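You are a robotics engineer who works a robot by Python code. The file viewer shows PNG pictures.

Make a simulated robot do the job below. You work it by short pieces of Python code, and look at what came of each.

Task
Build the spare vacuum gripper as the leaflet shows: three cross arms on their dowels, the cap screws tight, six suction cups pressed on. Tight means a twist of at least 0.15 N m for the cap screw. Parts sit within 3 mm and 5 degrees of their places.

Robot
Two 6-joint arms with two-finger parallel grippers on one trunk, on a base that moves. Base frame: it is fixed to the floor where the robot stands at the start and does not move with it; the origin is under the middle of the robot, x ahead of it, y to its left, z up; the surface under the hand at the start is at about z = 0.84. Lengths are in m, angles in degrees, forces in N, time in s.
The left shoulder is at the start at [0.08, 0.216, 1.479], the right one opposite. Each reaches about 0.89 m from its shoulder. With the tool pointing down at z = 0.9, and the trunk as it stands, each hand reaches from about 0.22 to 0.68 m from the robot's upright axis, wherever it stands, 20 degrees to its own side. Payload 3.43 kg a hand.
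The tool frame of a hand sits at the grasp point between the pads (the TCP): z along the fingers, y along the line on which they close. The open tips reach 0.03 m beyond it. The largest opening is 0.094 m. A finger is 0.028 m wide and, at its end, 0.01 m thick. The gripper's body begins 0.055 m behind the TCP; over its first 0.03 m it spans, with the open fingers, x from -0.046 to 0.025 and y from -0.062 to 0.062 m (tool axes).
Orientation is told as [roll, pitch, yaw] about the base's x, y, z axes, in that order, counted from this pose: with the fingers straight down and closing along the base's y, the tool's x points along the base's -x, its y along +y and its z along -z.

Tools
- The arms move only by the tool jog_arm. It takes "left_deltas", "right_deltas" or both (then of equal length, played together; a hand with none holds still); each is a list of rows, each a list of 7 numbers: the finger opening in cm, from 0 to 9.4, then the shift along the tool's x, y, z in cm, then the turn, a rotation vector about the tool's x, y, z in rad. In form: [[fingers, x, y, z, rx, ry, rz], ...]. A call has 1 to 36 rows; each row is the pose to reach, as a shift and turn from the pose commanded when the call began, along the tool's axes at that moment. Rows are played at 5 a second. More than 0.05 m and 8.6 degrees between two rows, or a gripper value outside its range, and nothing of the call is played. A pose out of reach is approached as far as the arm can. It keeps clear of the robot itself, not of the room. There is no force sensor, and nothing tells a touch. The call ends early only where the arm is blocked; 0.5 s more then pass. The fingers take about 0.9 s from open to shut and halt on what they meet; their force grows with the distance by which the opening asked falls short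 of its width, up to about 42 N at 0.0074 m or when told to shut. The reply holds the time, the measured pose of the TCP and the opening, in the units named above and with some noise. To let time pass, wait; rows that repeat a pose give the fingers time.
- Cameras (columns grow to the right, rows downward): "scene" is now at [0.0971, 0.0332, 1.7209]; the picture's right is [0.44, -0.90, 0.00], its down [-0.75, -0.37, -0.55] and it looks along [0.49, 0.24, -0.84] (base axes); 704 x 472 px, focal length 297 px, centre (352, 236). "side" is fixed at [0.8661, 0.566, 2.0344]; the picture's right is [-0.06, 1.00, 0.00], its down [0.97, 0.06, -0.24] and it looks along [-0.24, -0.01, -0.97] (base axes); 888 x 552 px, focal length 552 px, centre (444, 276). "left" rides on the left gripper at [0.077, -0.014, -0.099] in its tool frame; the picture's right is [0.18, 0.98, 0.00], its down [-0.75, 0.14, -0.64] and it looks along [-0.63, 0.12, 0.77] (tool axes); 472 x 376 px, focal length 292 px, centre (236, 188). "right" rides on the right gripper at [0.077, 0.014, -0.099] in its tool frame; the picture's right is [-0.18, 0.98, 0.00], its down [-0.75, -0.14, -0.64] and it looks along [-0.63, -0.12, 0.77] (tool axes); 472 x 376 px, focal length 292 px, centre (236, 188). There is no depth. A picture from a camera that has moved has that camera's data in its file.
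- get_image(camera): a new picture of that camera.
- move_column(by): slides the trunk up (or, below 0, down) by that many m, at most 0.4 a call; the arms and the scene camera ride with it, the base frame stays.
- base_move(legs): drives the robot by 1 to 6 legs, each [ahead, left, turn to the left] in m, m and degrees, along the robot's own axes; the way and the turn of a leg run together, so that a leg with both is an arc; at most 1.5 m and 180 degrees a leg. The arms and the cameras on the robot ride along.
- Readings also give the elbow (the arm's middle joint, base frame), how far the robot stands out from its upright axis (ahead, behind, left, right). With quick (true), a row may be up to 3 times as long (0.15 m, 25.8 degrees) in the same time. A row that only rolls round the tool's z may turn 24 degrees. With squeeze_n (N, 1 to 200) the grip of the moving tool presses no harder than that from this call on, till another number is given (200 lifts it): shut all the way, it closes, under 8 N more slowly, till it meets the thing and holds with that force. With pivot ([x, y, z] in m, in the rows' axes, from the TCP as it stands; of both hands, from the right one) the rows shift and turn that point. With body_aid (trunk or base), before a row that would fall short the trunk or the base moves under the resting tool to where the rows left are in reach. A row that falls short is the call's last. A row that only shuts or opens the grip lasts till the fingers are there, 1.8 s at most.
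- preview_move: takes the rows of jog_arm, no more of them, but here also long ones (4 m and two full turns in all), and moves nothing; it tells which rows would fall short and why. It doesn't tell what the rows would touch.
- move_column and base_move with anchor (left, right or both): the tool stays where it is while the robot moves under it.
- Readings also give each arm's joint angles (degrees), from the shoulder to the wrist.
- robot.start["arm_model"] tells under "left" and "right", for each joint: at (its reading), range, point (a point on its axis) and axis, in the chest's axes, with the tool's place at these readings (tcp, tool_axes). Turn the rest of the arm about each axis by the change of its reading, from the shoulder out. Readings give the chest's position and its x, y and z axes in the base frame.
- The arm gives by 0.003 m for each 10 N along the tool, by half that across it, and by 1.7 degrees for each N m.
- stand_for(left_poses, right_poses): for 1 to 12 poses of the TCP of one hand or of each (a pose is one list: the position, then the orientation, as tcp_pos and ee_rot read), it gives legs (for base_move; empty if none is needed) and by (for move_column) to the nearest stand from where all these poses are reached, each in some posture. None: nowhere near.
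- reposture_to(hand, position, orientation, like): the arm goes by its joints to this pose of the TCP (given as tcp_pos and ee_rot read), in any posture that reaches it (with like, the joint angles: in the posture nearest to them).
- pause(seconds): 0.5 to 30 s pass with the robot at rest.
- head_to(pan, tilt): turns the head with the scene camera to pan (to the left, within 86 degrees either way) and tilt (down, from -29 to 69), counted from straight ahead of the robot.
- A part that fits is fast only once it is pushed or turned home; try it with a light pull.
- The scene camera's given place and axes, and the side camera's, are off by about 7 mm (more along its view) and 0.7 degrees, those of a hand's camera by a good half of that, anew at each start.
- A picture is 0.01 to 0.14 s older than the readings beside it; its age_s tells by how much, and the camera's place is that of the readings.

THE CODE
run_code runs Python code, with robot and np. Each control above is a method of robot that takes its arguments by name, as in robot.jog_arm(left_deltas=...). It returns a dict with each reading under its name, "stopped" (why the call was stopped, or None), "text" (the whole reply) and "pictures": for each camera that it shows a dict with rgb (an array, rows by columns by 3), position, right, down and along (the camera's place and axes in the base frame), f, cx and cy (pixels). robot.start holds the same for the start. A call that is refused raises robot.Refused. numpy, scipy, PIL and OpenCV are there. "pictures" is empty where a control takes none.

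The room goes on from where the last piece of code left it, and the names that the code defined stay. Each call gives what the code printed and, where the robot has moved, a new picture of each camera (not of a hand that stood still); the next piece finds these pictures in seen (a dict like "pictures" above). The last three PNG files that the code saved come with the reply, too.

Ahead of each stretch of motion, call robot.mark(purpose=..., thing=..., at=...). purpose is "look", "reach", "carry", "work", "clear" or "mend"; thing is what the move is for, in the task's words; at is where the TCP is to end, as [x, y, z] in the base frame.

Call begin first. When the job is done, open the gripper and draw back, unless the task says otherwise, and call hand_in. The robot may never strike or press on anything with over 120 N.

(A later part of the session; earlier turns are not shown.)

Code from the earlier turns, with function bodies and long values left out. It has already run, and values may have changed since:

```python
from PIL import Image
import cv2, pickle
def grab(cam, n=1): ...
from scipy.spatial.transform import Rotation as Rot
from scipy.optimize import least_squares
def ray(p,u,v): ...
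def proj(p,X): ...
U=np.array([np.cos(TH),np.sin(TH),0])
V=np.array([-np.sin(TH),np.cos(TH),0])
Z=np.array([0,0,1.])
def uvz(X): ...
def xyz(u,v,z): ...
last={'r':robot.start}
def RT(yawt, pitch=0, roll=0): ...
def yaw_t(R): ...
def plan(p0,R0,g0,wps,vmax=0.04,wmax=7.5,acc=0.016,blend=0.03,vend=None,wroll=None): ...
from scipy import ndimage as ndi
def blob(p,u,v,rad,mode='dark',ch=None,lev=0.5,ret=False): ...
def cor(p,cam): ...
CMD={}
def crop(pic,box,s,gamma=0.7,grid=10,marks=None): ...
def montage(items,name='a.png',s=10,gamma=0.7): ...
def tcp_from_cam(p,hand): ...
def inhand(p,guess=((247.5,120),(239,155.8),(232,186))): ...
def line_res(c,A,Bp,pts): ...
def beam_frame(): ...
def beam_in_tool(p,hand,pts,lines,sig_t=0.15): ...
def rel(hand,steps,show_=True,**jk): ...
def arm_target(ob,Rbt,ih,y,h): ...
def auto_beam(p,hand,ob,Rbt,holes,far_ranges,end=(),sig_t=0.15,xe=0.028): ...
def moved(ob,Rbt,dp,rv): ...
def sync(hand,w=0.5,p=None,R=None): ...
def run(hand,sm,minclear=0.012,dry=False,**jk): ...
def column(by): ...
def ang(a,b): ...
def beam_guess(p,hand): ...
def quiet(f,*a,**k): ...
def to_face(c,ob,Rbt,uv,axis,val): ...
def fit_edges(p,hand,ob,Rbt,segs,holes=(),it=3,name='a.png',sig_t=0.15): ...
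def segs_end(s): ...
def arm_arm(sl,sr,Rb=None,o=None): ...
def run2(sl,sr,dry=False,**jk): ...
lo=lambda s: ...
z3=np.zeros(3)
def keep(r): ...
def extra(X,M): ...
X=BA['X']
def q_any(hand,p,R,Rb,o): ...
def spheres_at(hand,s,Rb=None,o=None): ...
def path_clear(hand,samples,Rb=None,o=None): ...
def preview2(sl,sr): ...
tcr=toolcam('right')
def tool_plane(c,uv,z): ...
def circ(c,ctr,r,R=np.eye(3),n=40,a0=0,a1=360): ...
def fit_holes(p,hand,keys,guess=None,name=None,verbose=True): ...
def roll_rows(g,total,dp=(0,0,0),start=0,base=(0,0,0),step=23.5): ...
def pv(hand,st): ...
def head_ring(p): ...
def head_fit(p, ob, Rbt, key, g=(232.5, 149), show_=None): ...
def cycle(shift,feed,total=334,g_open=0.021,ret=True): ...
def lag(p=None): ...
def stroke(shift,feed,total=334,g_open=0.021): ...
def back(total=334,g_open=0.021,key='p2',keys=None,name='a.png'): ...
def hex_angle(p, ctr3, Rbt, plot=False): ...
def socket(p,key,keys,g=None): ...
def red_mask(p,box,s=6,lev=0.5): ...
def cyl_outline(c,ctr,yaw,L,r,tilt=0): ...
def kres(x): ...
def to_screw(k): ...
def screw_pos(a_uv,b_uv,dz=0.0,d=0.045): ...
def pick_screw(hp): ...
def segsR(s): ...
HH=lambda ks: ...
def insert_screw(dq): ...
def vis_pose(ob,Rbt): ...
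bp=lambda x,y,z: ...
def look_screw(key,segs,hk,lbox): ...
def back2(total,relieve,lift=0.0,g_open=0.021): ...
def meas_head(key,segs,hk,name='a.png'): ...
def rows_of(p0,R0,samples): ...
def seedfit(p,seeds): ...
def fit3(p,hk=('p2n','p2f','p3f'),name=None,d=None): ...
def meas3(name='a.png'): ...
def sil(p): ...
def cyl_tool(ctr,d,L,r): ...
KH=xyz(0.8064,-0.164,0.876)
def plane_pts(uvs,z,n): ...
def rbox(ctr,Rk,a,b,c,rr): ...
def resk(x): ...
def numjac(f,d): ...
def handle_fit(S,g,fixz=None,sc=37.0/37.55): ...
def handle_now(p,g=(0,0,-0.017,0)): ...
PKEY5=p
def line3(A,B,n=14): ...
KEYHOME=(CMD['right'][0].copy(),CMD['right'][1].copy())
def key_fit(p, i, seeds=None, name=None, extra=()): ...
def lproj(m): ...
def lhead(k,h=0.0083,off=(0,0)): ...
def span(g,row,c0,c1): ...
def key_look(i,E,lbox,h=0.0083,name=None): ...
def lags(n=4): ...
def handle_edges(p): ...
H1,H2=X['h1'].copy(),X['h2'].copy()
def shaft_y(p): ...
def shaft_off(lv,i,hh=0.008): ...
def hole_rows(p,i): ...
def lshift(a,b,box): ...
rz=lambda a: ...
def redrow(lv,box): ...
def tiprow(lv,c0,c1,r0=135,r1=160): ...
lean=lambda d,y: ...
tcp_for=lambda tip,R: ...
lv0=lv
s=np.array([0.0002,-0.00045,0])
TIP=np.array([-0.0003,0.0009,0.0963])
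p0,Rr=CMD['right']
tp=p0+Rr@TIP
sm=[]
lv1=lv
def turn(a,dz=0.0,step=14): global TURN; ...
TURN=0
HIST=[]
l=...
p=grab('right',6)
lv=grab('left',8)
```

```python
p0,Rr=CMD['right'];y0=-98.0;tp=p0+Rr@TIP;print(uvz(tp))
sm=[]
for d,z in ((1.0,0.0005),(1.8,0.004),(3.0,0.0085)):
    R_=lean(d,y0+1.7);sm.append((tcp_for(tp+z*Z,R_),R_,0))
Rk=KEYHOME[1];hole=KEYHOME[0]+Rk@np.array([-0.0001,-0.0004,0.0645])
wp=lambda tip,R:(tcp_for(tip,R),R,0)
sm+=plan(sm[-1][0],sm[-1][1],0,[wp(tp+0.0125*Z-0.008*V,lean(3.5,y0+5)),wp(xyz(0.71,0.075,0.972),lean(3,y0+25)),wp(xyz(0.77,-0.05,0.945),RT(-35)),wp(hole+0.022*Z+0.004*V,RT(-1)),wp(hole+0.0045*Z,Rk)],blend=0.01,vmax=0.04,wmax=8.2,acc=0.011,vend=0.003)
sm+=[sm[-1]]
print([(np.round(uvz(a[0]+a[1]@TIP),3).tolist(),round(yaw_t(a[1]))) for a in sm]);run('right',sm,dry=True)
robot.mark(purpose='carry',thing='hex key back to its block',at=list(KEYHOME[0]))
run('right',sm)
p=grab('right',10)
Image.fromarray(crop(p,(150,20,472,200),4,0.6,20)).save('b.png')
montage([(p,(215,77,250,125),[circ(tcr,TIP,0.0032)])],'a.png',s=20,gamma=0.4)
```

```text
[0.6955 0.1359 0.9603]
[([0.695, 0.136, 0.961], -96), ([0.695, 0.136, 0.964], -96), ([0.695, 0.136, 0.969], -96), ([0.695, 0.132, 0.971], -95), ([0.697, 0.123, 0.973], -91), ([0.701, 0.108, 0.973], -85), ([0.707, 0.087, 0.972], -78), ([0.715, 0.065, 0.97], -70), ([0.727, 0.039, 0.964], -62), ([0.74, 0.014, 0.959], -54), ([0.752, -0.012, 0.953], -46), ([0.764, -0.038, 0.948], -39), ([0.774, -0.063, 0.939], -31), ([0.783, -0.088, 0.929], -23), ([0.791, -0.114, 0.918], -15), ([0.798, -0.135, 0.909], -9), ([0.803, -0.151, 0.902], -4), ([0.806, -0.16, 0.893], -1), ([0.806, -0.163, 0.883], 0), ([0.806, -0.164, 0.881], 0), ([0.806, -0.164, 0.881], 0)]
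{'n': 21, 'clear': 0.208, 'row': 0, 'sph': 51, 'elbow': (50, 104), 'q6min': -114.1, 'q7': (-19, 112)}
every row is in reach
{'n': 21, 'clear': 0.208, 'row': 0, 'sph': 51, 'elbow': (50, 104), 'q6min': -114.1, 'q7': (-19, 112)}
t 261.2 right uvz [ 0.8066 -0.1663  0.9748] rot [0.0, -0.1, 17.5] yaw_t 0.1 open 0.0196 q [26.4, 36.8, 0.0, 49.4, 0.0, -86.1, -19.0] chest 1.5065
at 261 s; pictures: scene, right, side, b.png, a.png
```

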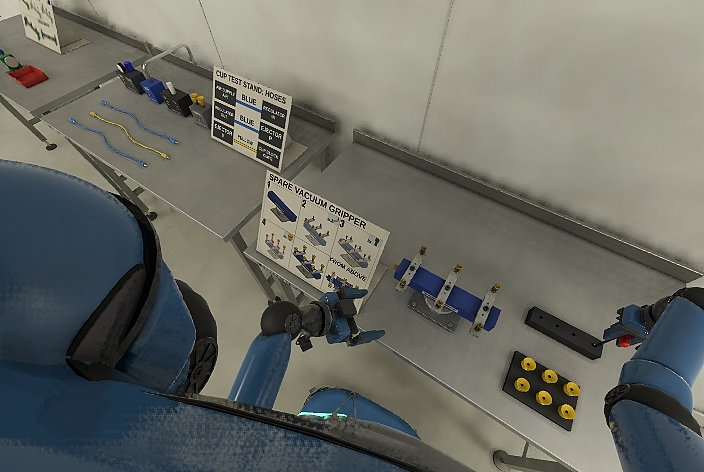

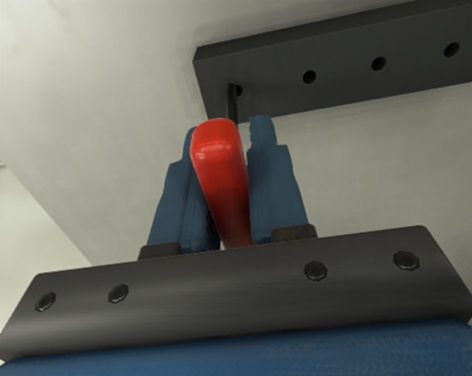

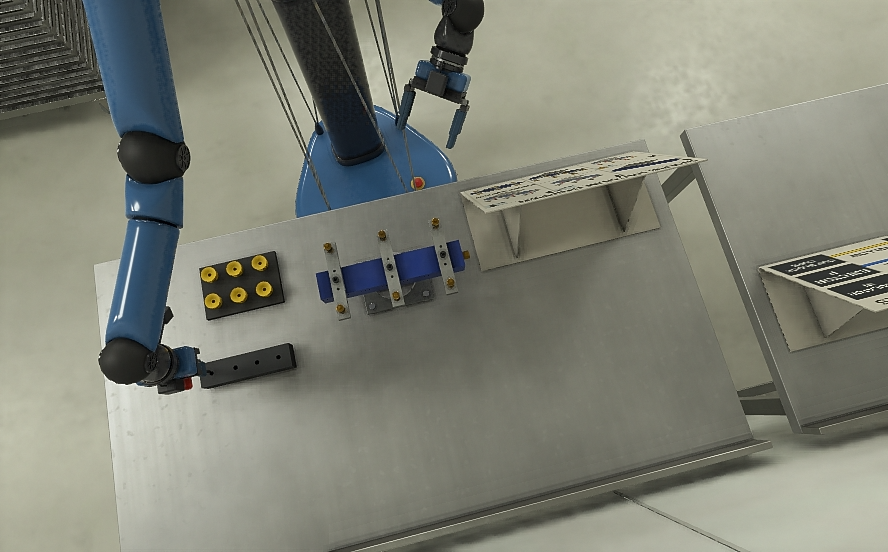

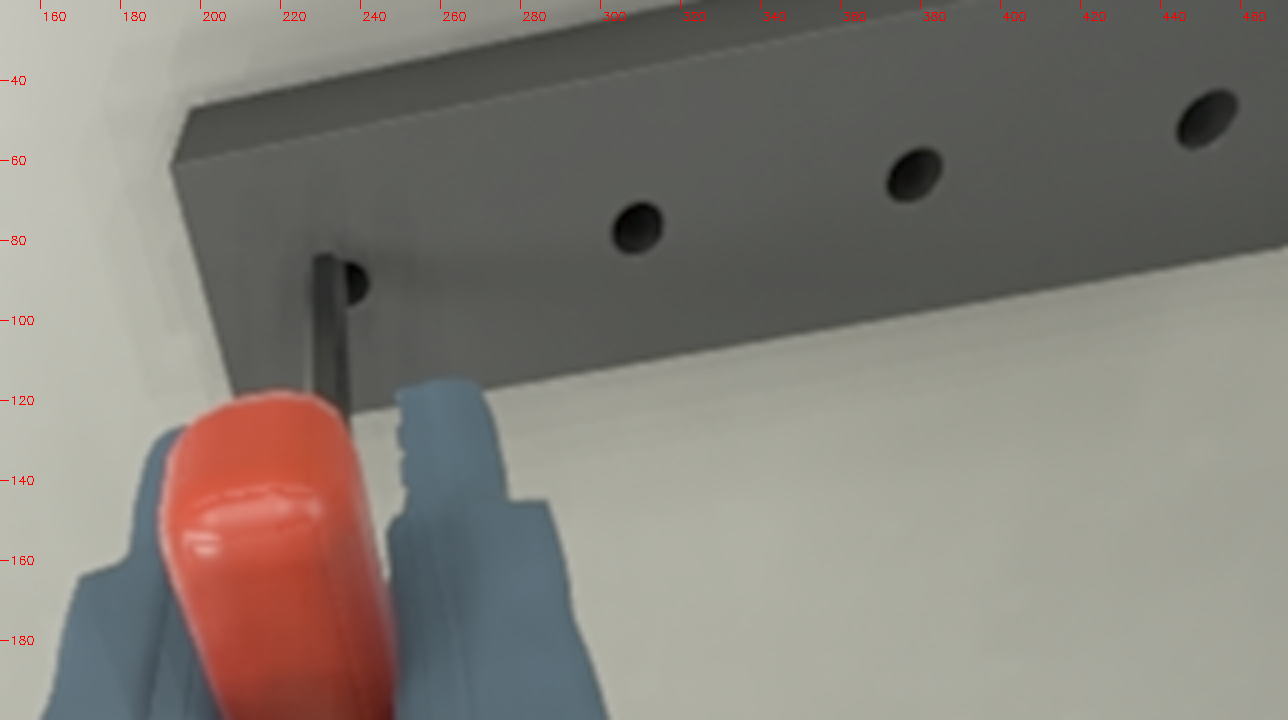

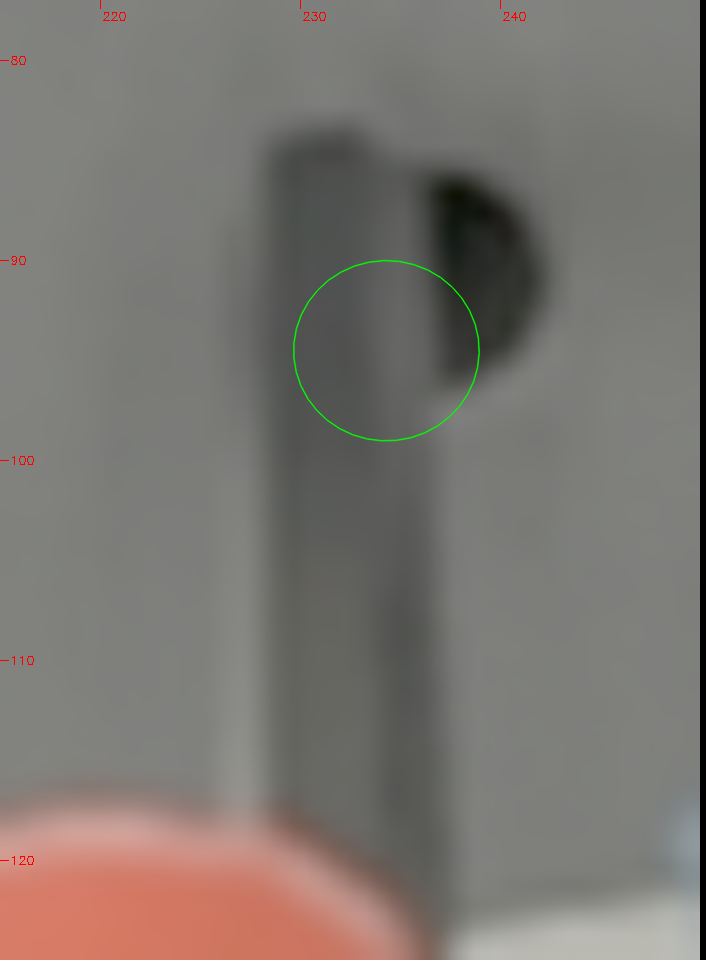

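```python
Sa,Sb=red_mask(PKEY5,(170,100,280,245),s=6),red_mask(p,(170,100,280,245),s=6)
montage([(PKEY5,(180,105,260,250),[q for q in Sb[::25]]),(p,(180,105,260,250),[q for q in Sa[::25]])],'a.png',s=7,gamma=0.6)
sc=grab('scene',12);sd=grab('side',12)
t,R=tcp_from_cam(p,'right');cs,cd=cor(sc,'scene'),cor(sd,'side')
ax=[t+R@np.array([0,0,z]) for z in (0.03,0.06,0.0963)]
montage([(sc,(585,320,640,360),[proj(cs,a) for a in ax]),(sd,(180,355,235,395),[proj(cd,a) for a in ax])],'b.png',s=13,gamma=0.5)
hs_=[blob(p,*blob(p,*q,8),8) for q in ((309.5,77),(378.5,63.5),(451.5,49.5))];n3=R.T@Z
for z in (0.097,0.098,0.099,0.1):
    Q=plane_pts(hs_,z,n3);print(z,np.round(np.linalg.norm(np.diff(Q,axis=0),axis=1)*1e3,2),np.round((Q[0]-(Q[2]-Q[0])*50.1/90)*1e3,2))
print(plane_pts([(236.7,90.7)],0.0985,n3))
```

```text
0.097 [44.41 44.43] [ 1.55  2.84 96.99]
0.098 [44.64 44.66] [ 1.16  2.78 97.99]
0.099 [44.86 44.88] [ 0.77  2.72 98.99]
0.1 [45.09 45.11] [  0.37   2.66 100.  ]
[[0.0012 0.0029 0.0985]]
at 261 s; pictures: a.png, b.png
```

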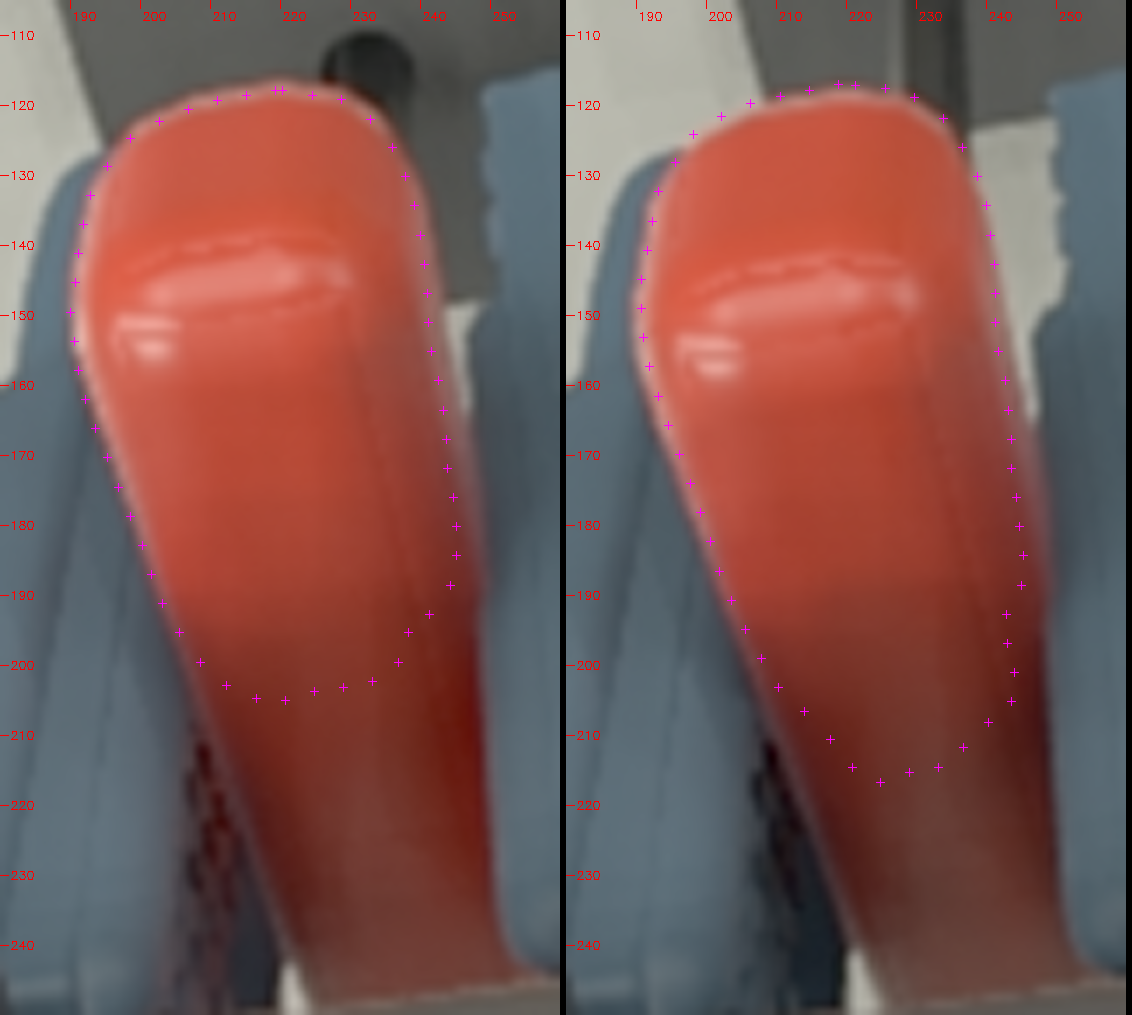

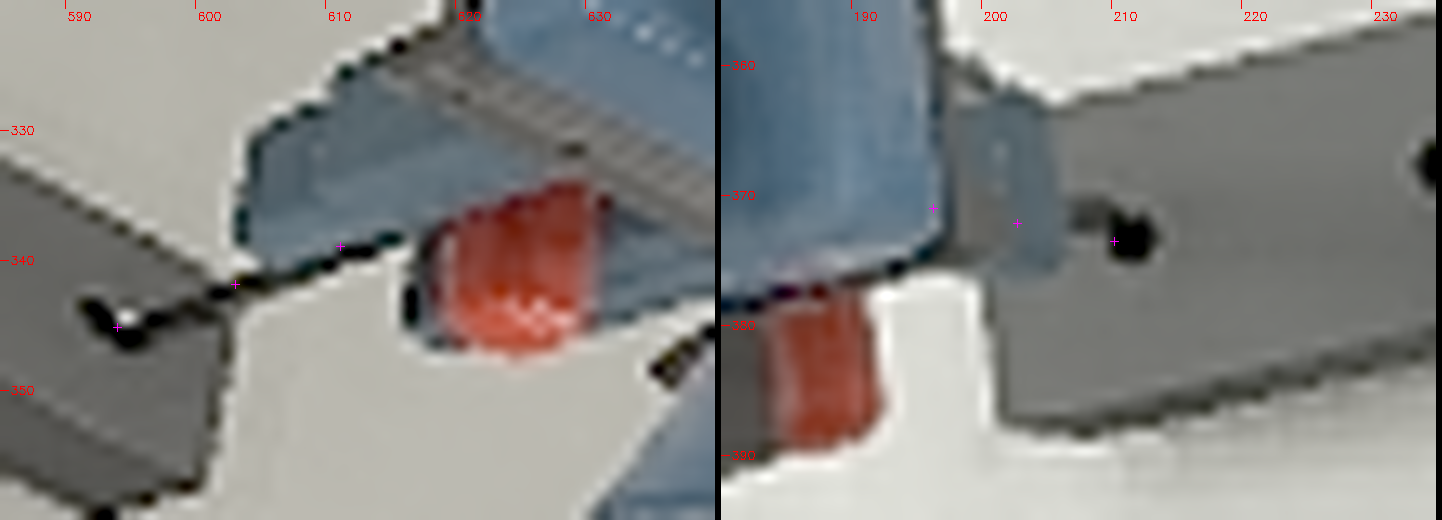

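```python
old=tool_plane(tcr,(232.6,90.3),0.0963);new=tool_plane(tcr,(231.2,83.4),0.0963);print(old,new)
TIP=np.array([-0.0003,0.0,0.0962])+(new-old)*[1,1,0];print('tip',TIP)
d=TIP-np.array([0,0.0002,-0.0175]);d/=np.linalg.norm(d)
up=-n3/np.linalg.norm(n3)   # world down in the tool frame
rv=np.cross(d,up);rv=rv/np.linalg.norm(rv)*np.arcsin(np.linalg.norm(rv));print(np.degrees(rv))
Hk=np.array([0.0007,0.0028,0.0995])
st=[]
for f,fz in ((0.45,0),(0.85,0.3),(1,1),(1,1)):
    tp=TIP+f*(Hk-TIP)*[0.93,0.93,0]+[0,0,0.0012*fz]
    st.append((0,tp-Rot.from_rotvec(rv*f).apply(TIP),rv*f))
rel('right',st)
def block_look(p,seeds=None):
    t,R=tcp_from_cam(p,'right');n3=R.T@Z
    Q0=[R.T@(np.r_[X[k][:2],0.876]-t) for k in ('s1','s2','s3')];qs=[proj(tcr,q) for q in Q0];qs=[q for q in qs if q[0]<462]
    hs_=[blob(p,*blob(p,*blob(p,*q,11),8),8) for q in qs]
    zs=np.linspace(0.05,0.11,601);e=[abs(np.linalg.norm(np.diff(plane_pts(hs_,z,n3),axis=0),axis=1).mean()-0.045) for z in zs]
    Q=plane_pts(hs_,zs[int(np.argmin(e))],n3);return Q[0]-(Q[-1]-Q[0])*50.1/(45*(len(Q)-1)),n3
p=grab('right',10);Hk,n3=block_look(p);print('hole-tip',(Hk-TIP)*1e3,n3,d)
sd=grab('side',12)
montage([(p,(215,72,250,125),[circ(tcr,TIP,0.0032),circ(tcr,Hk,0.0041)]),(sd,(195,355,230,395))],'a.png',s=16,gamma=0.4)
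```

```text
[0.0029 0.0003 0.0963] [0.0077 0.0003 0.0963]
tip [ 0.0045 -0.      0.0962]
[-0.2015 -2.1629  0.0037]
t 262.1 right uvz [ 0.8044 -0.164   0.9756] rot [0.3, -2.3, 17.4] yaw_t 0.0 open 0.0196 q [26.5, 34.4, 0.0, 53.6, 1.1, -85.8, -19.2] chest 1.5065
hole-tip [-1.212  -0.9676  3.1565] [-0.0418  0.0052 -0.9991] [ 0.0397 -0.002   0.9992]
at 262 s; pictures: scene, side, a.png
```

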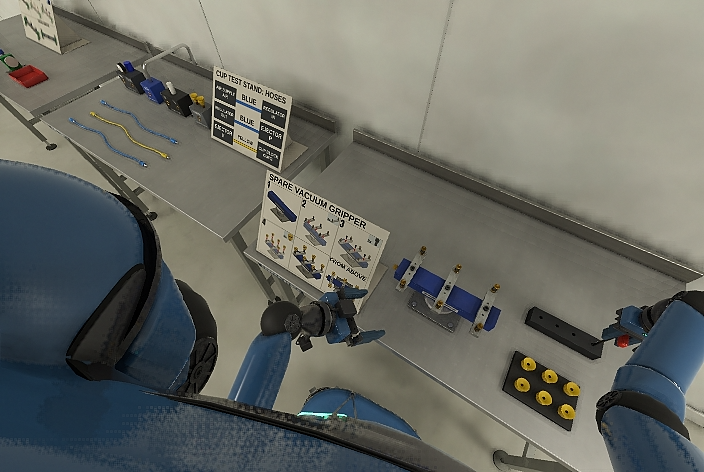

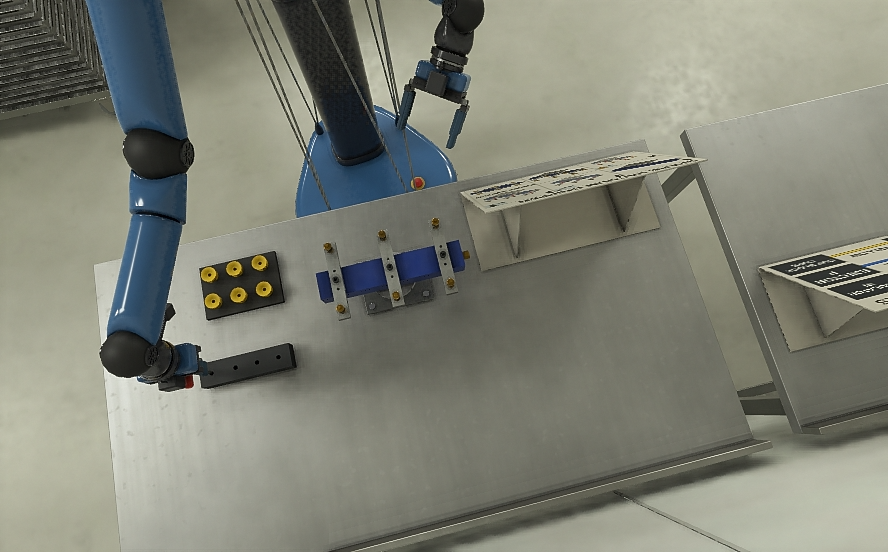

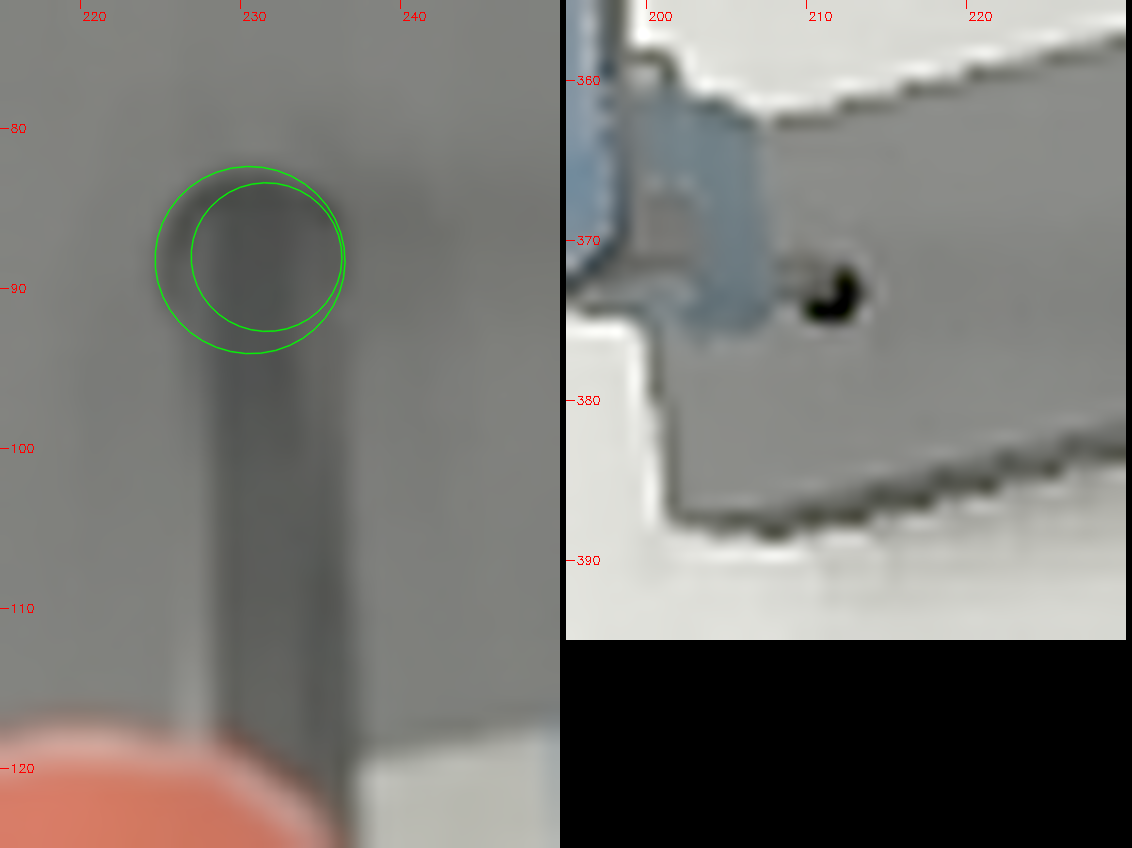

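```python
dn=-n3/np.linalg.norm(n3);s=np.array([-0.0010,-0.0005,0])
rel('right',[(0,s+dn*0.0008,z3),(0,s+dn*0.002,z3),(0,s+dn*0.004,z3),(0,s+dn*0.0058,z3),(0,s+dn*0.0058,z3)])
p=grab('right',10);Hk,n3=block_look(p);print('hole-tip',(Hk-TIP)*1e3,n3,d)
sd=grab('side',12)
montage([(p,(215,72,250,125),[circ(tcr,Hk,0.0041)]),(sd,(195,355,230,395))],'a.png',s=16,gamma=0.4)
```

```text
t 263.4 right uvz [ 0.8066 -0.1628  0.969 ] rot [0.3, -2.3, 17.4] yaw_t 0.0 open 0.0196 q [26.5, 34.9, 0.0, 51.6, 1.0, -84.4, -19.1] chest 1.5065
hole-tip [-0.5604 -1.0327 -2.6736] [-0.043   0.0031 -0.9991] [ 0.0397 -0.002   0.9992]
at 263 s; pictures: scene, right, side, a.png
```

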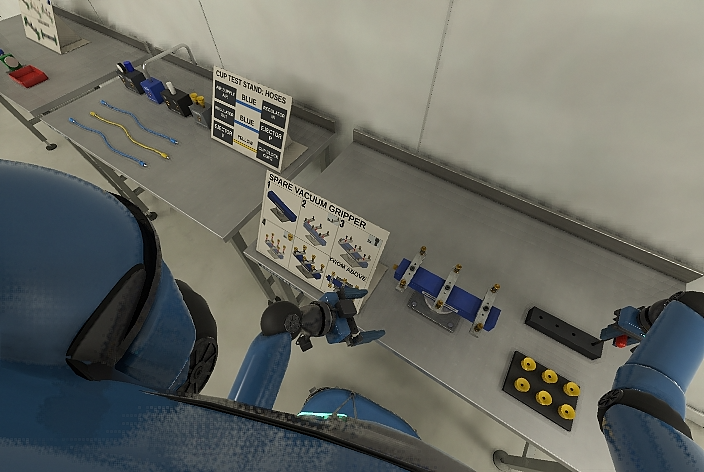

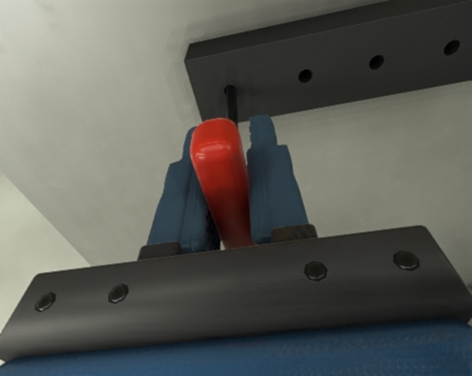

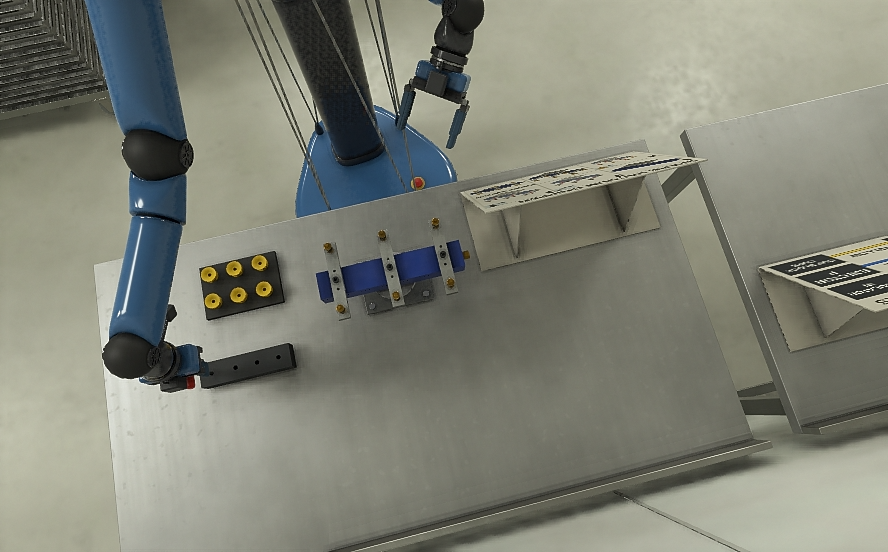

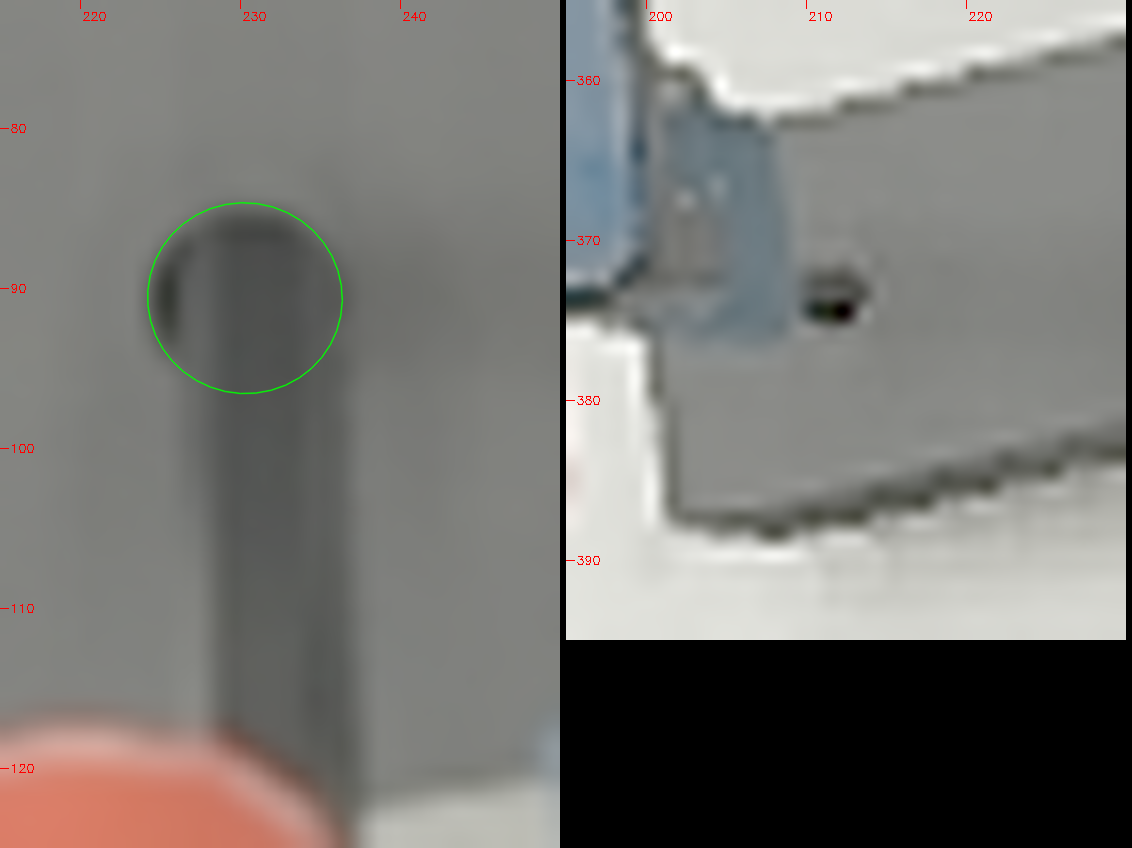

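```python
dn=-n3/np.linalg.norm(n3);s=np.array([-0.0002,-0.0005,0])
rel('right',[(0,s+dn*z,z3) for z in (0.003,0.009,0.016,0.023,0.027,0.0286,0.0286)])
p=grab('right',10);Hk,n3=block_look(p);print('hole-tip',(Hk-TIP)*1e3,n3,d)
montage([(p,(190,85,270,165),[circ(tcr,Hk,0.0041)])],'a.png',s=9,gamma=0.5)
print({k:np.round(uvz(X[k]),4).tolist() for k in X})
```

```text
t 265.0 right uvz [ 0.8067 -0.164   0.9404] rot [0.4, -2.5, 17.4] yaw_t 0.0 open 0.0196 q [26.7, 36.8, 0.0, 43.0, 1.2, -77.7, -19.5] chest 1.5065
hole-tip [ -2.0685   0.4125 -30.4014] [-0.042   0.0043 -0.9991] [ 0.0397 -0.002   0.9992]
{'h1': [0.6946, 0.1351, 0.9453], 'h2': [0.6938, 0.245, 0.9453], 'h3': [0.6932, 0.3551, 0.9453], 'a1': [0.9287, 0.2979, 0.8545], 'a2': [1.0071, 0.5583, 0.8545], 'a3': [1.0984, 0.6065, 0.8545], 'c_n1': [0.5966, -0.1411, 0.8764], 'c_n2': [0.5963, -0.086, 0.8763], 'c_n3': [0.596, -0.0311, 0.8764], 'c_f1': [0.6567, -0.1406, 0.8764], 'c_f2': [0.6563, -0.0856, 0.8764], 'c_f3': [0.6558, -0.0306, 0.8764], 's1': [0.8064, -0.1145, 0.8838], 's2': [0.8059, -0.0696, 0.8838], 's3': [0.8058, -0.0245, 0.8838], 'beam_nr': [0.667, 0.0949, 0.9452], 'beam_fr': [0.7226, 0.0953, 0.9453], 'beam_nl': [0.6648, 0.3943, 0.9453], 'beam_fl': [0.7207, 0.3951, 0.9453], 'tray_nr': [0.5675, -0.17, 0.8521], 'tray_nl': [0.5664, -0.001, 0.8521], 'tray_fr': [0.6855, -0.1692, 0.8521], 'tray_fl': [0.6846, -0.0011, 0.8522], 'a1n': [0.9097, 0.2984, 0.8544], 'a1f': [0.9478, 0.2975, 0.8546], 'a2n': [1.0073, 0.5393, 0.8545], 'a2f': [1.0069, 0.5773, 0.8545], 'a3n': [1.102, 0.5879, 0.8545], 'a3f': [1.0948, 0.6252, 0.8545], 'd1n': [0.6757, 0.1347, 0.9542], 'd1f': [0.7138, 0.1349, 0.9542], 'd2n': [0.6753, 0.2449, 0.9542], 'd2f': [0.713, 0.245, 0.9542], 'd3n': [0.6745, 0.3552, 0.9543], 'd3f': [0.7126, 0.3555, 0.9542], 'blk_nl':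 [0.7809, 0.0004, 0.876], 'blk_fl': [0.8301, 0.0002, 0.8761], 'p1': [0.6947, 0.1353, 0.9595], 'p1f': [0.7135, 0.1353, 0.9595], 'p1n': [0.6755, 0.135, 0.9595], 'p2': [0.6939, 0.2452, 0.9594]}
at 265 s; pictures: scene, right, side, a.png
```

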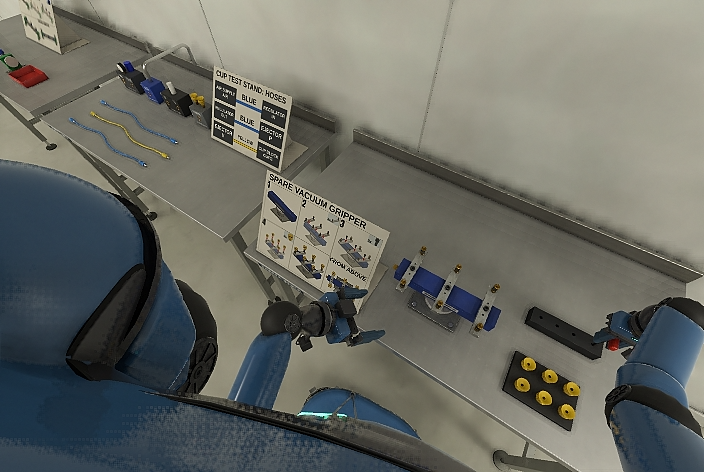

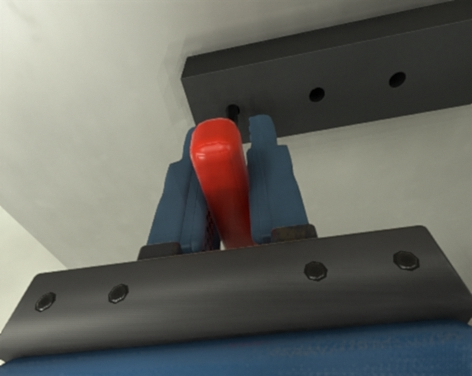

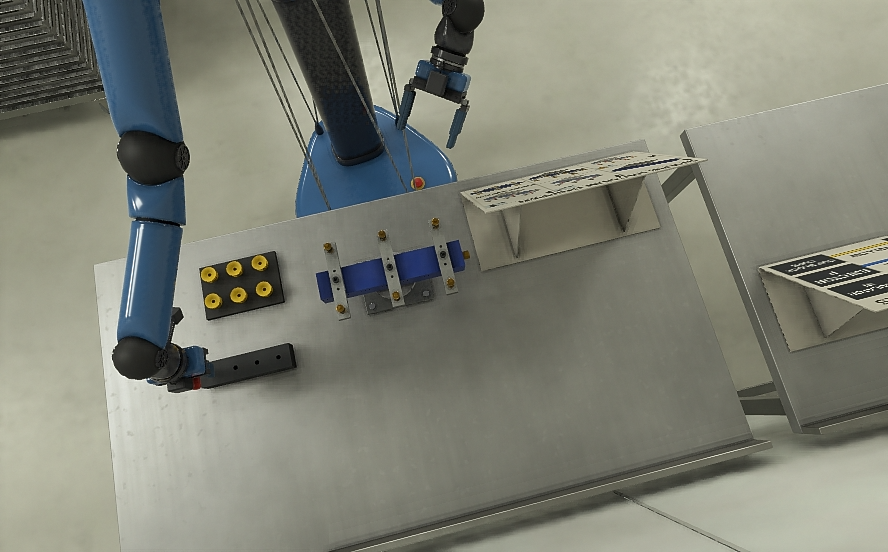

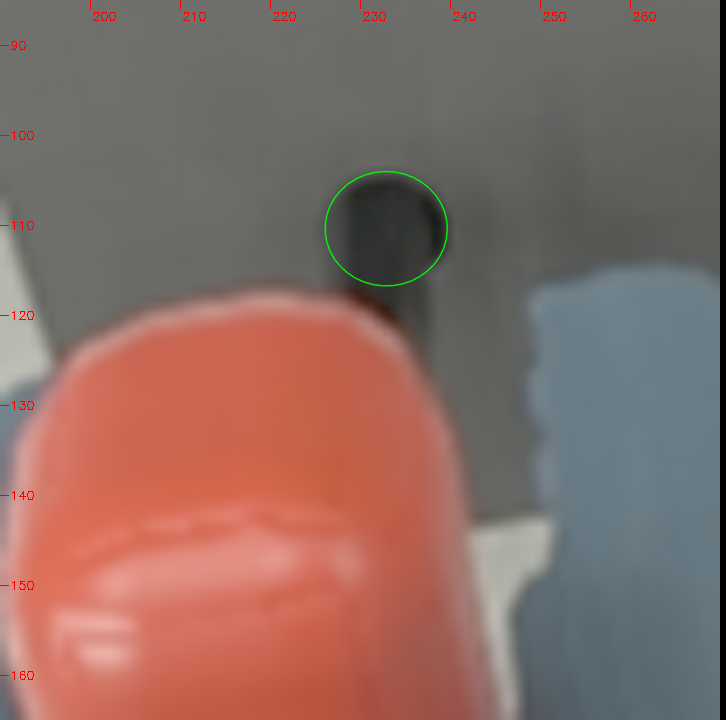

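```python
robot.mark(purpose='clear',thing='hex key',at=list(np.r_[KH[:2],1.012]))
rel('right',[(0,dn*0.0008,z3),(0.034,dn*0.0008,z3)],show_=False)
p0,Rr=CMD['right'];C=X['c_f1']
sm=plan(p0,Rr,0.034,[(np.r_[p0[:2],1.008],Rr,0.036),(np.r_[p0[:2],1.022]-0.02*U,RT(8),0.04),(np.r_[C[:2],1.0]+0.035*U,RT(68),0.046),(np.r_[C[:2],0.96],RT(88),0.046),(np.r_[C[:2],0.93],RT(90.3),0.046)],blend=0.012,vmax=0.034,wmax=8.3,acc=0.014,vend=0.004)
sm+=[sm[-1]]
print([(np.round(uvz(a[0]),3).tolist(),round(yaw_t(a[1]))) for a in sm])
robot.mark(purpose='reach',thing='first suction cup',at=list(np.r_[C[:2],0.885]))
run('right',sm)
p=grab('right',10);PC0=p
Image.fromarray(crop(p,(100,20,400,240),4,0.8,20)).save('a.png')
```

```text
[([0.807, -0.163, 0.95], 0), ([0.807, -0.163, 0.973], 0), ([0.806, -0.163, 1.004], 1), ([0.79, -0.163, 1.019], 7), ([0.776, -0.161, 1.019], 15), ([0.763, -0.158, 1.017], 23), ([0.751, -0.155, 1.014], 31), ([0.738, -0.152, 1.011], 39), ([0.726, -0.149, 1.008], 46), ([0.713, -0.146, 1.005], 54), ([0.701, -0.143, 1.002], 62), ([0.688, -0.141, 0.996], 70), ([0.674, -0.141, 0.98], 78), ([0.661, -0.141, 0.964], 86), ([0.657, -0.141, 0.947], 89), ([0.657, -0.141, 0.934], 90), ([0.657, -0.141, 0.93], 90), ([0.657, -0.141, 0.93], 90)]
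{'n': 18, 'clear': 0.484, 'row': 8, 'sph': 13, 'elbow': (45, 90), 'q6min': -103.5, 'q7': (-113, -19)}
t 269.7 right uvz [ 0.656  -0.1419  0.9285] rot [-0.2, -0.1, 107.8] yaw_t 90.4 open 0.0452 q [30.2, 9.0, 0.0, 84.1, 0.3, -93.0, -113.1] chest 1.5065
at 270 s; pictures: scene, right, side, a.png
```

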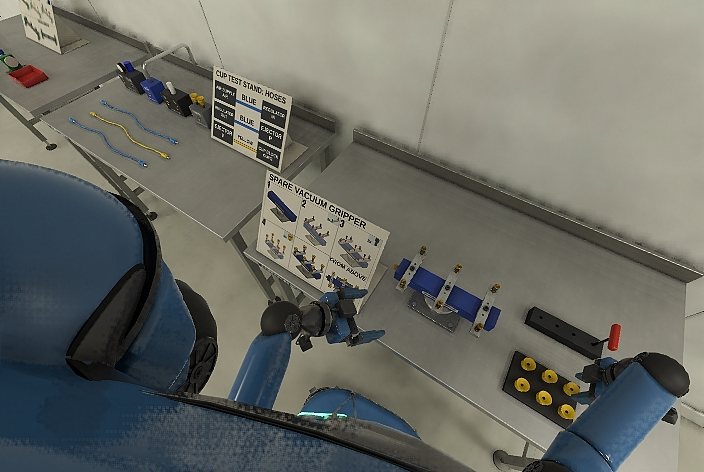

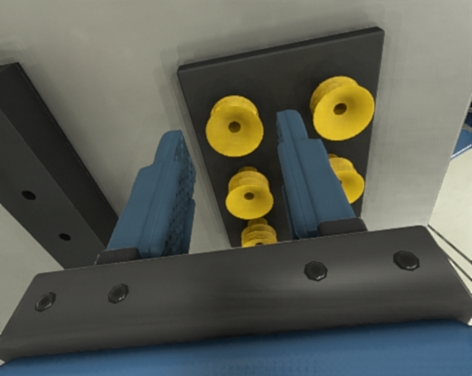

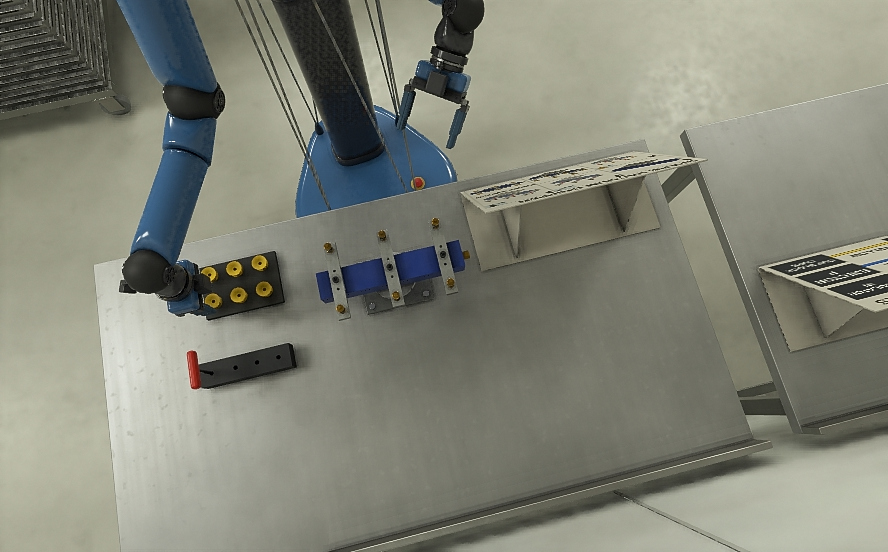

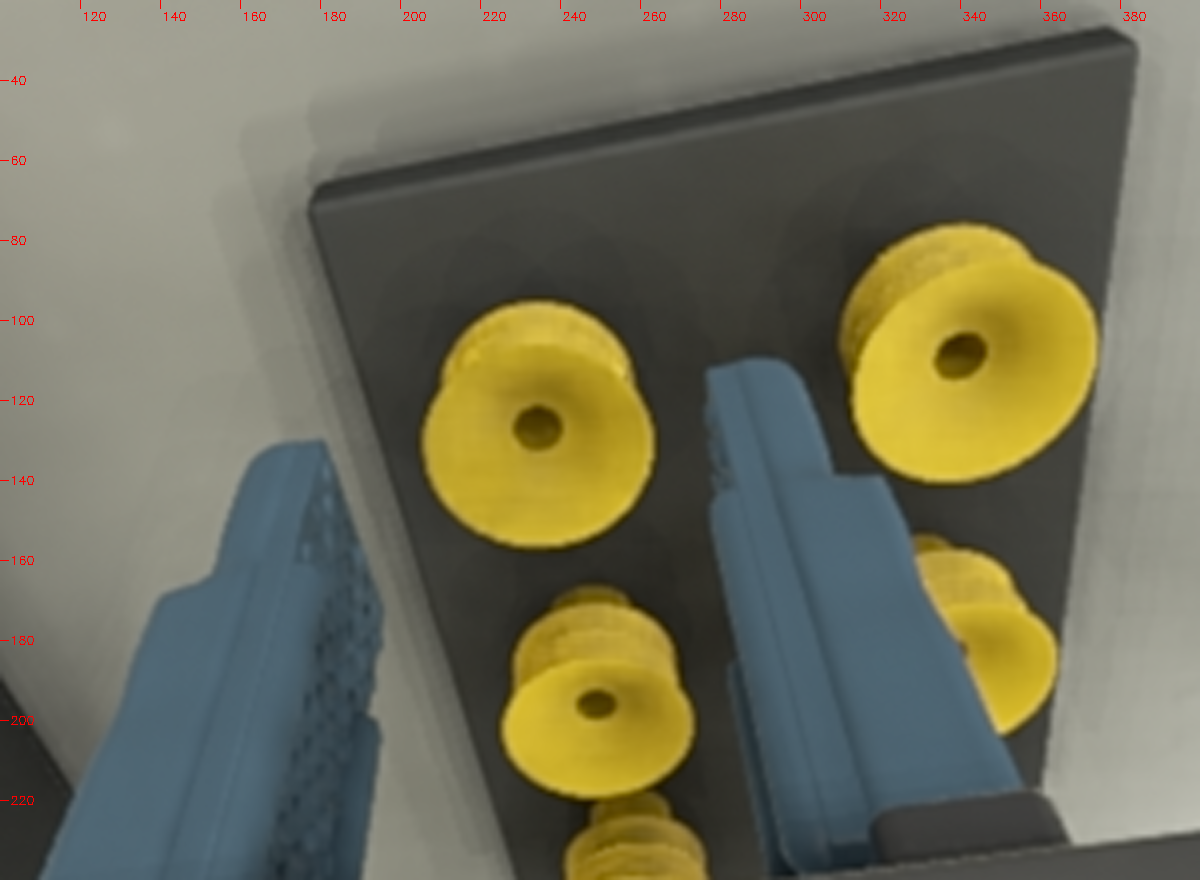

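```python
t,R=tcp_from_cam(p,'right');n3=R.T@Z;print(n3)
YEL=np.array([0.5,0.5,-1.0])
hb=[blob(p,*blob(p,*q,r),r,ch=(0.5,0.5,0)) for q,r in (((234.5,127),7.5),((340,109),8),((249,195.7),5.5))];print(hb)
for z in (0.050,0.052,0.054):
    Q=plane_pts(hb,z,n3);print(z,np.round(Q*1e3,2).tolist(),np.round([np.linalg.norm(Q[1]-Q[0])*1e3,np.linalg.norm(Q[2]-Q[0])*1e3],2))
print('readings',R.T@(X['c_f1']-t))
def ycont(p,seed,s=4):
    a=cv2.resize((np.asarray(p['rgb'],np.float32)@YEL.astype(np.float32)),None,fx=s,fy=s,interpolation=cv2.INTER_CUBIC)
    m=a>0.45*np.percentile(a[a>50],50);lab,n=ndi.label(m);m=ndi.binary_fill_holes(lab==lab[int(seed[1]*s),int(seed[0]*s)])
    cs,_=cv2.findContours(m.astype(np.uint8),cv2.RETR_EXTERNAL,cv2.CHAIN_APPROX_NONE);return (cs[0][:,0,:]+0.5)/s
Sy=[ycont(p,q)[::8] for q in ((234,145),(345,125),(249,208))];Sy[2]=Sy[2][Sy[2][:,1]<216]
def basis(n):
    e=np.cross([0,1,0],n);e/=np.linalg.norm(e);return e,np.cross(n,e)
aa=np.linspace(0,2*np.pi,48,endpoint=False)
def ring3(c,n,r):
    e,f=basis(n);return c+r*(np.cos(aa)[:,None]*e+np.sin(aa)[:,None]*f)
def cup_parts(c,n,pr,cam=None):
    # c: dish-hole centre, n: up; pr: lip r, lip h, bellows r, top h, bottom h, neck r, neck bottom h
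    cam=cam or tcr
    Ps=[ring3(c+n*pr[1],n,pr[0]),np.r_[ring3(c+n*pr[3],n,pr[2]),ring3(c+n*pr[4],n,pr[2])],np.r_[ring3(c+n*pr[4],n,pr[5]),ring3(c+n*pr[6],n,pr[5])]]
    return [cv2.convexHull(proj(cam,P).astype(np.float32)) for P in Ps]
def sdist(hs,S): return np.array([max(cv2.pointPolygonTest(h,(float(a),float(b)),True) for h in hs) for a,b in S])
Qc=plane_pts(hb,0.0525,n3)
def f(x): 
    pr=[x[0],x[1],x[2],-0.005,x[3],x[4],x[5]]
    return np.concatenate([sdist(cup_parts(c,n3,pr),S) for c,S in zip(Qc,Sy)])
s=least_squares(f,[0.017,0.005,0.013,-0.012,0.008,-0.024],x_scale=1e-3,jac=numjac(f,[1e-4]*6),loss='soft_l1');print(s.x*1e3,np.std(s.fun))
CUP=[s.x[0],s.x[1],s.x[2],-0.005,s.x[3],s.x[4],s.x[5]]
Image.fromarray(crop(p,(190,60,390,240),6,0.8,20,[h[:,0] for c in Qc for h in cup_parts(c,n3,CUP)])).save('a.png')
```

```text
[-0.0034 -0.0026 -1.    ]
[array([234.6458, 126.7265]), array([340.5125, 108.745 ]), array([249.6142, 195.9989])]
0.05 [[-0.09, 0.87, 50.0], [-0.18, 59.6, 49.85], [-53.88, 1.13, 50.18]] [58.74 53.79]
0.052 [[-1.15, 0.68, 52.0], [-1.23, 60.21, 51.85], [-55.66, 0.95, 52.19]] [59.53 54.51]
0.054 [[-2.21, 0.49, 54.01], [-2.29, 60.81, 53.85], [-57.44, 0.76, 54.19]] [60.32 55.24]
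readings [-0.0011  0.0006  0.0526]
[ 16.1888   6.9569  14.397  -10.3785   8.1991 -21.691 ] 0.40278965928123306
at 270 s; pictures: a.png
```

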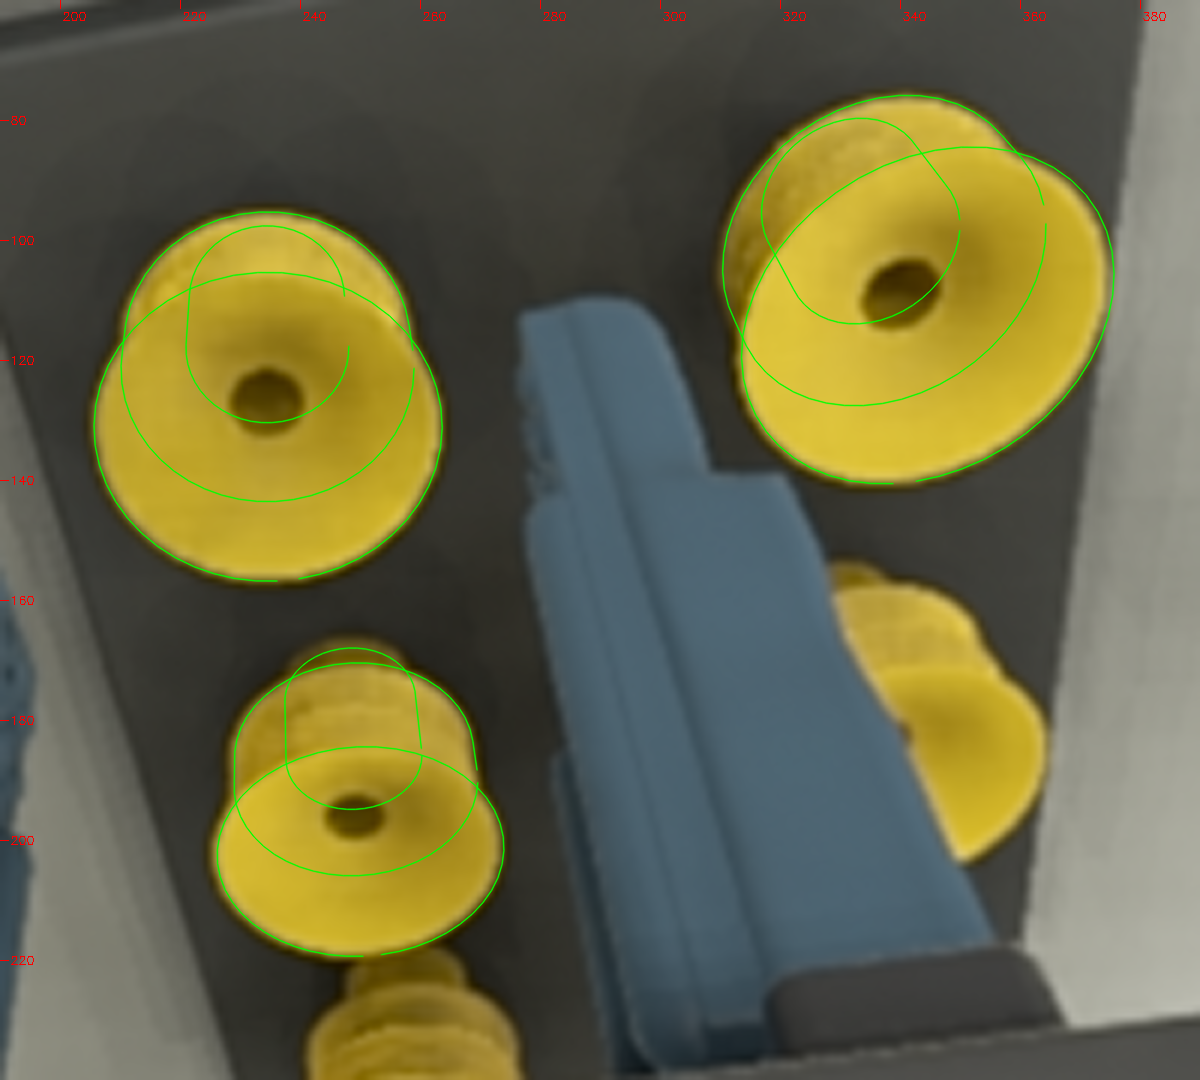

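```python
CUP=[0.0161,0.007,0.0143,-0.005,-0.0104,0.0082,-0.0244]
for q in ((321,138.5),(308,138),(355,217),(299,113)):
    o,d_=ray(tcr,*q);print(q,[np.round((o+d_*(x-o[0])/d_[0])*1e3,1).tolist() for x in (0.014,0.018)])
dq=np.array([-0.0018,0.0006,0.0463-0.005])
rel('right',[(g,dq*f,z3) for g,f in ((0.04,[0.6,0.6,0.15]),(0.04,[1,1,0.42]),(0.04,[1,1,0.7]),(0.04,[1,1,0.92]),(0.04,[1,1,1]),(0.04,[1,1,1]))])
p=grab('right',8)
def cup_hole(p,g,r=8.5): return blob(p,*blob(p,*g,r),r,ch=(0.5,0.5,0))
def cup_fit(p,g=(0,0,0.012),xr=(196,272),tilt=False,name=None):
    g=np.array(g);hb=cup_hole(p,proj(tcr,g));S=ycont(p,proj(tcr,g+[-0.008,0,-0.003]))[::6];S=S[(S[:,0]>xr[0])&(S[:,0]<xr[1])]
    def un(x): n=np.array([x[3],x[4],-1.0]);return x[:3],n/np.linalg.norm(n)
    def f(x):
        c,n=un(x);return np.r_[sdist(cup_parts(c,n,CUP),S)/np.sqrt(len(S)/12),(proj(tcr,c)-hb),x[3:]/(0.3 if tilt else 0.003)]
    s=least_squares(f,np.r_[g,0,0],x_scale=[1e-3]*3+[0.02]*2,jac=numjac(f,[1e-4]*3+[2e-3]*2),loss='soft_l1',f_scale=0.3)
    c,n=un(s.x);print('cup hole',np.round(c*1e3,2),'tilt deg',np.round(np.degrees(s.x[3:]),1),'rms %.2f'%np.sqrt(np.median(sdist(cup_parts(c,n,CUP),S)**2)),'hole miss',np.round(proj(tcr,c)-hb,2))
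    if name: Image.fromarray(crop(p,(150,90,330,240),6,0.8,20,[h[:,0] for h in cup_parts(c,n,CUP)]+[hb])).save(name)
    return c,n
c,n=cup_fit(p,name='a.png')
```

```text
(321, 138.5) [[14.0, 38.0, 1.5], [18.0, 36.6, -4.8]]
(308, 138) [[14.0, 33.3, 3.4], [18.0, 32.1, -3.0]]
(355, 217) [[14.0, 37.6, -41.6], [18.0, 36.2, -45.2]]
(299, 113) [[14.0, 33.6, 25.8], [18.0, 32.4, 18.1]]
t 271.2 right uvz [ 0.6538 -0.1395  0.8869] rot [-0.2, -0.1, 107.8] yaw_t 90.4 open 0.0404 q [29.9, 9.4, 0.0, 76.0, 0.3, -85.3, -112.8] chest 1.5065
cup hole [ 0.86 -1.71 12.02] tilt deg [0. 0.] rms 0.19 hole miss [-0.13 -0.01]
at 271 s; pictures: scene, right, side, a.png
```

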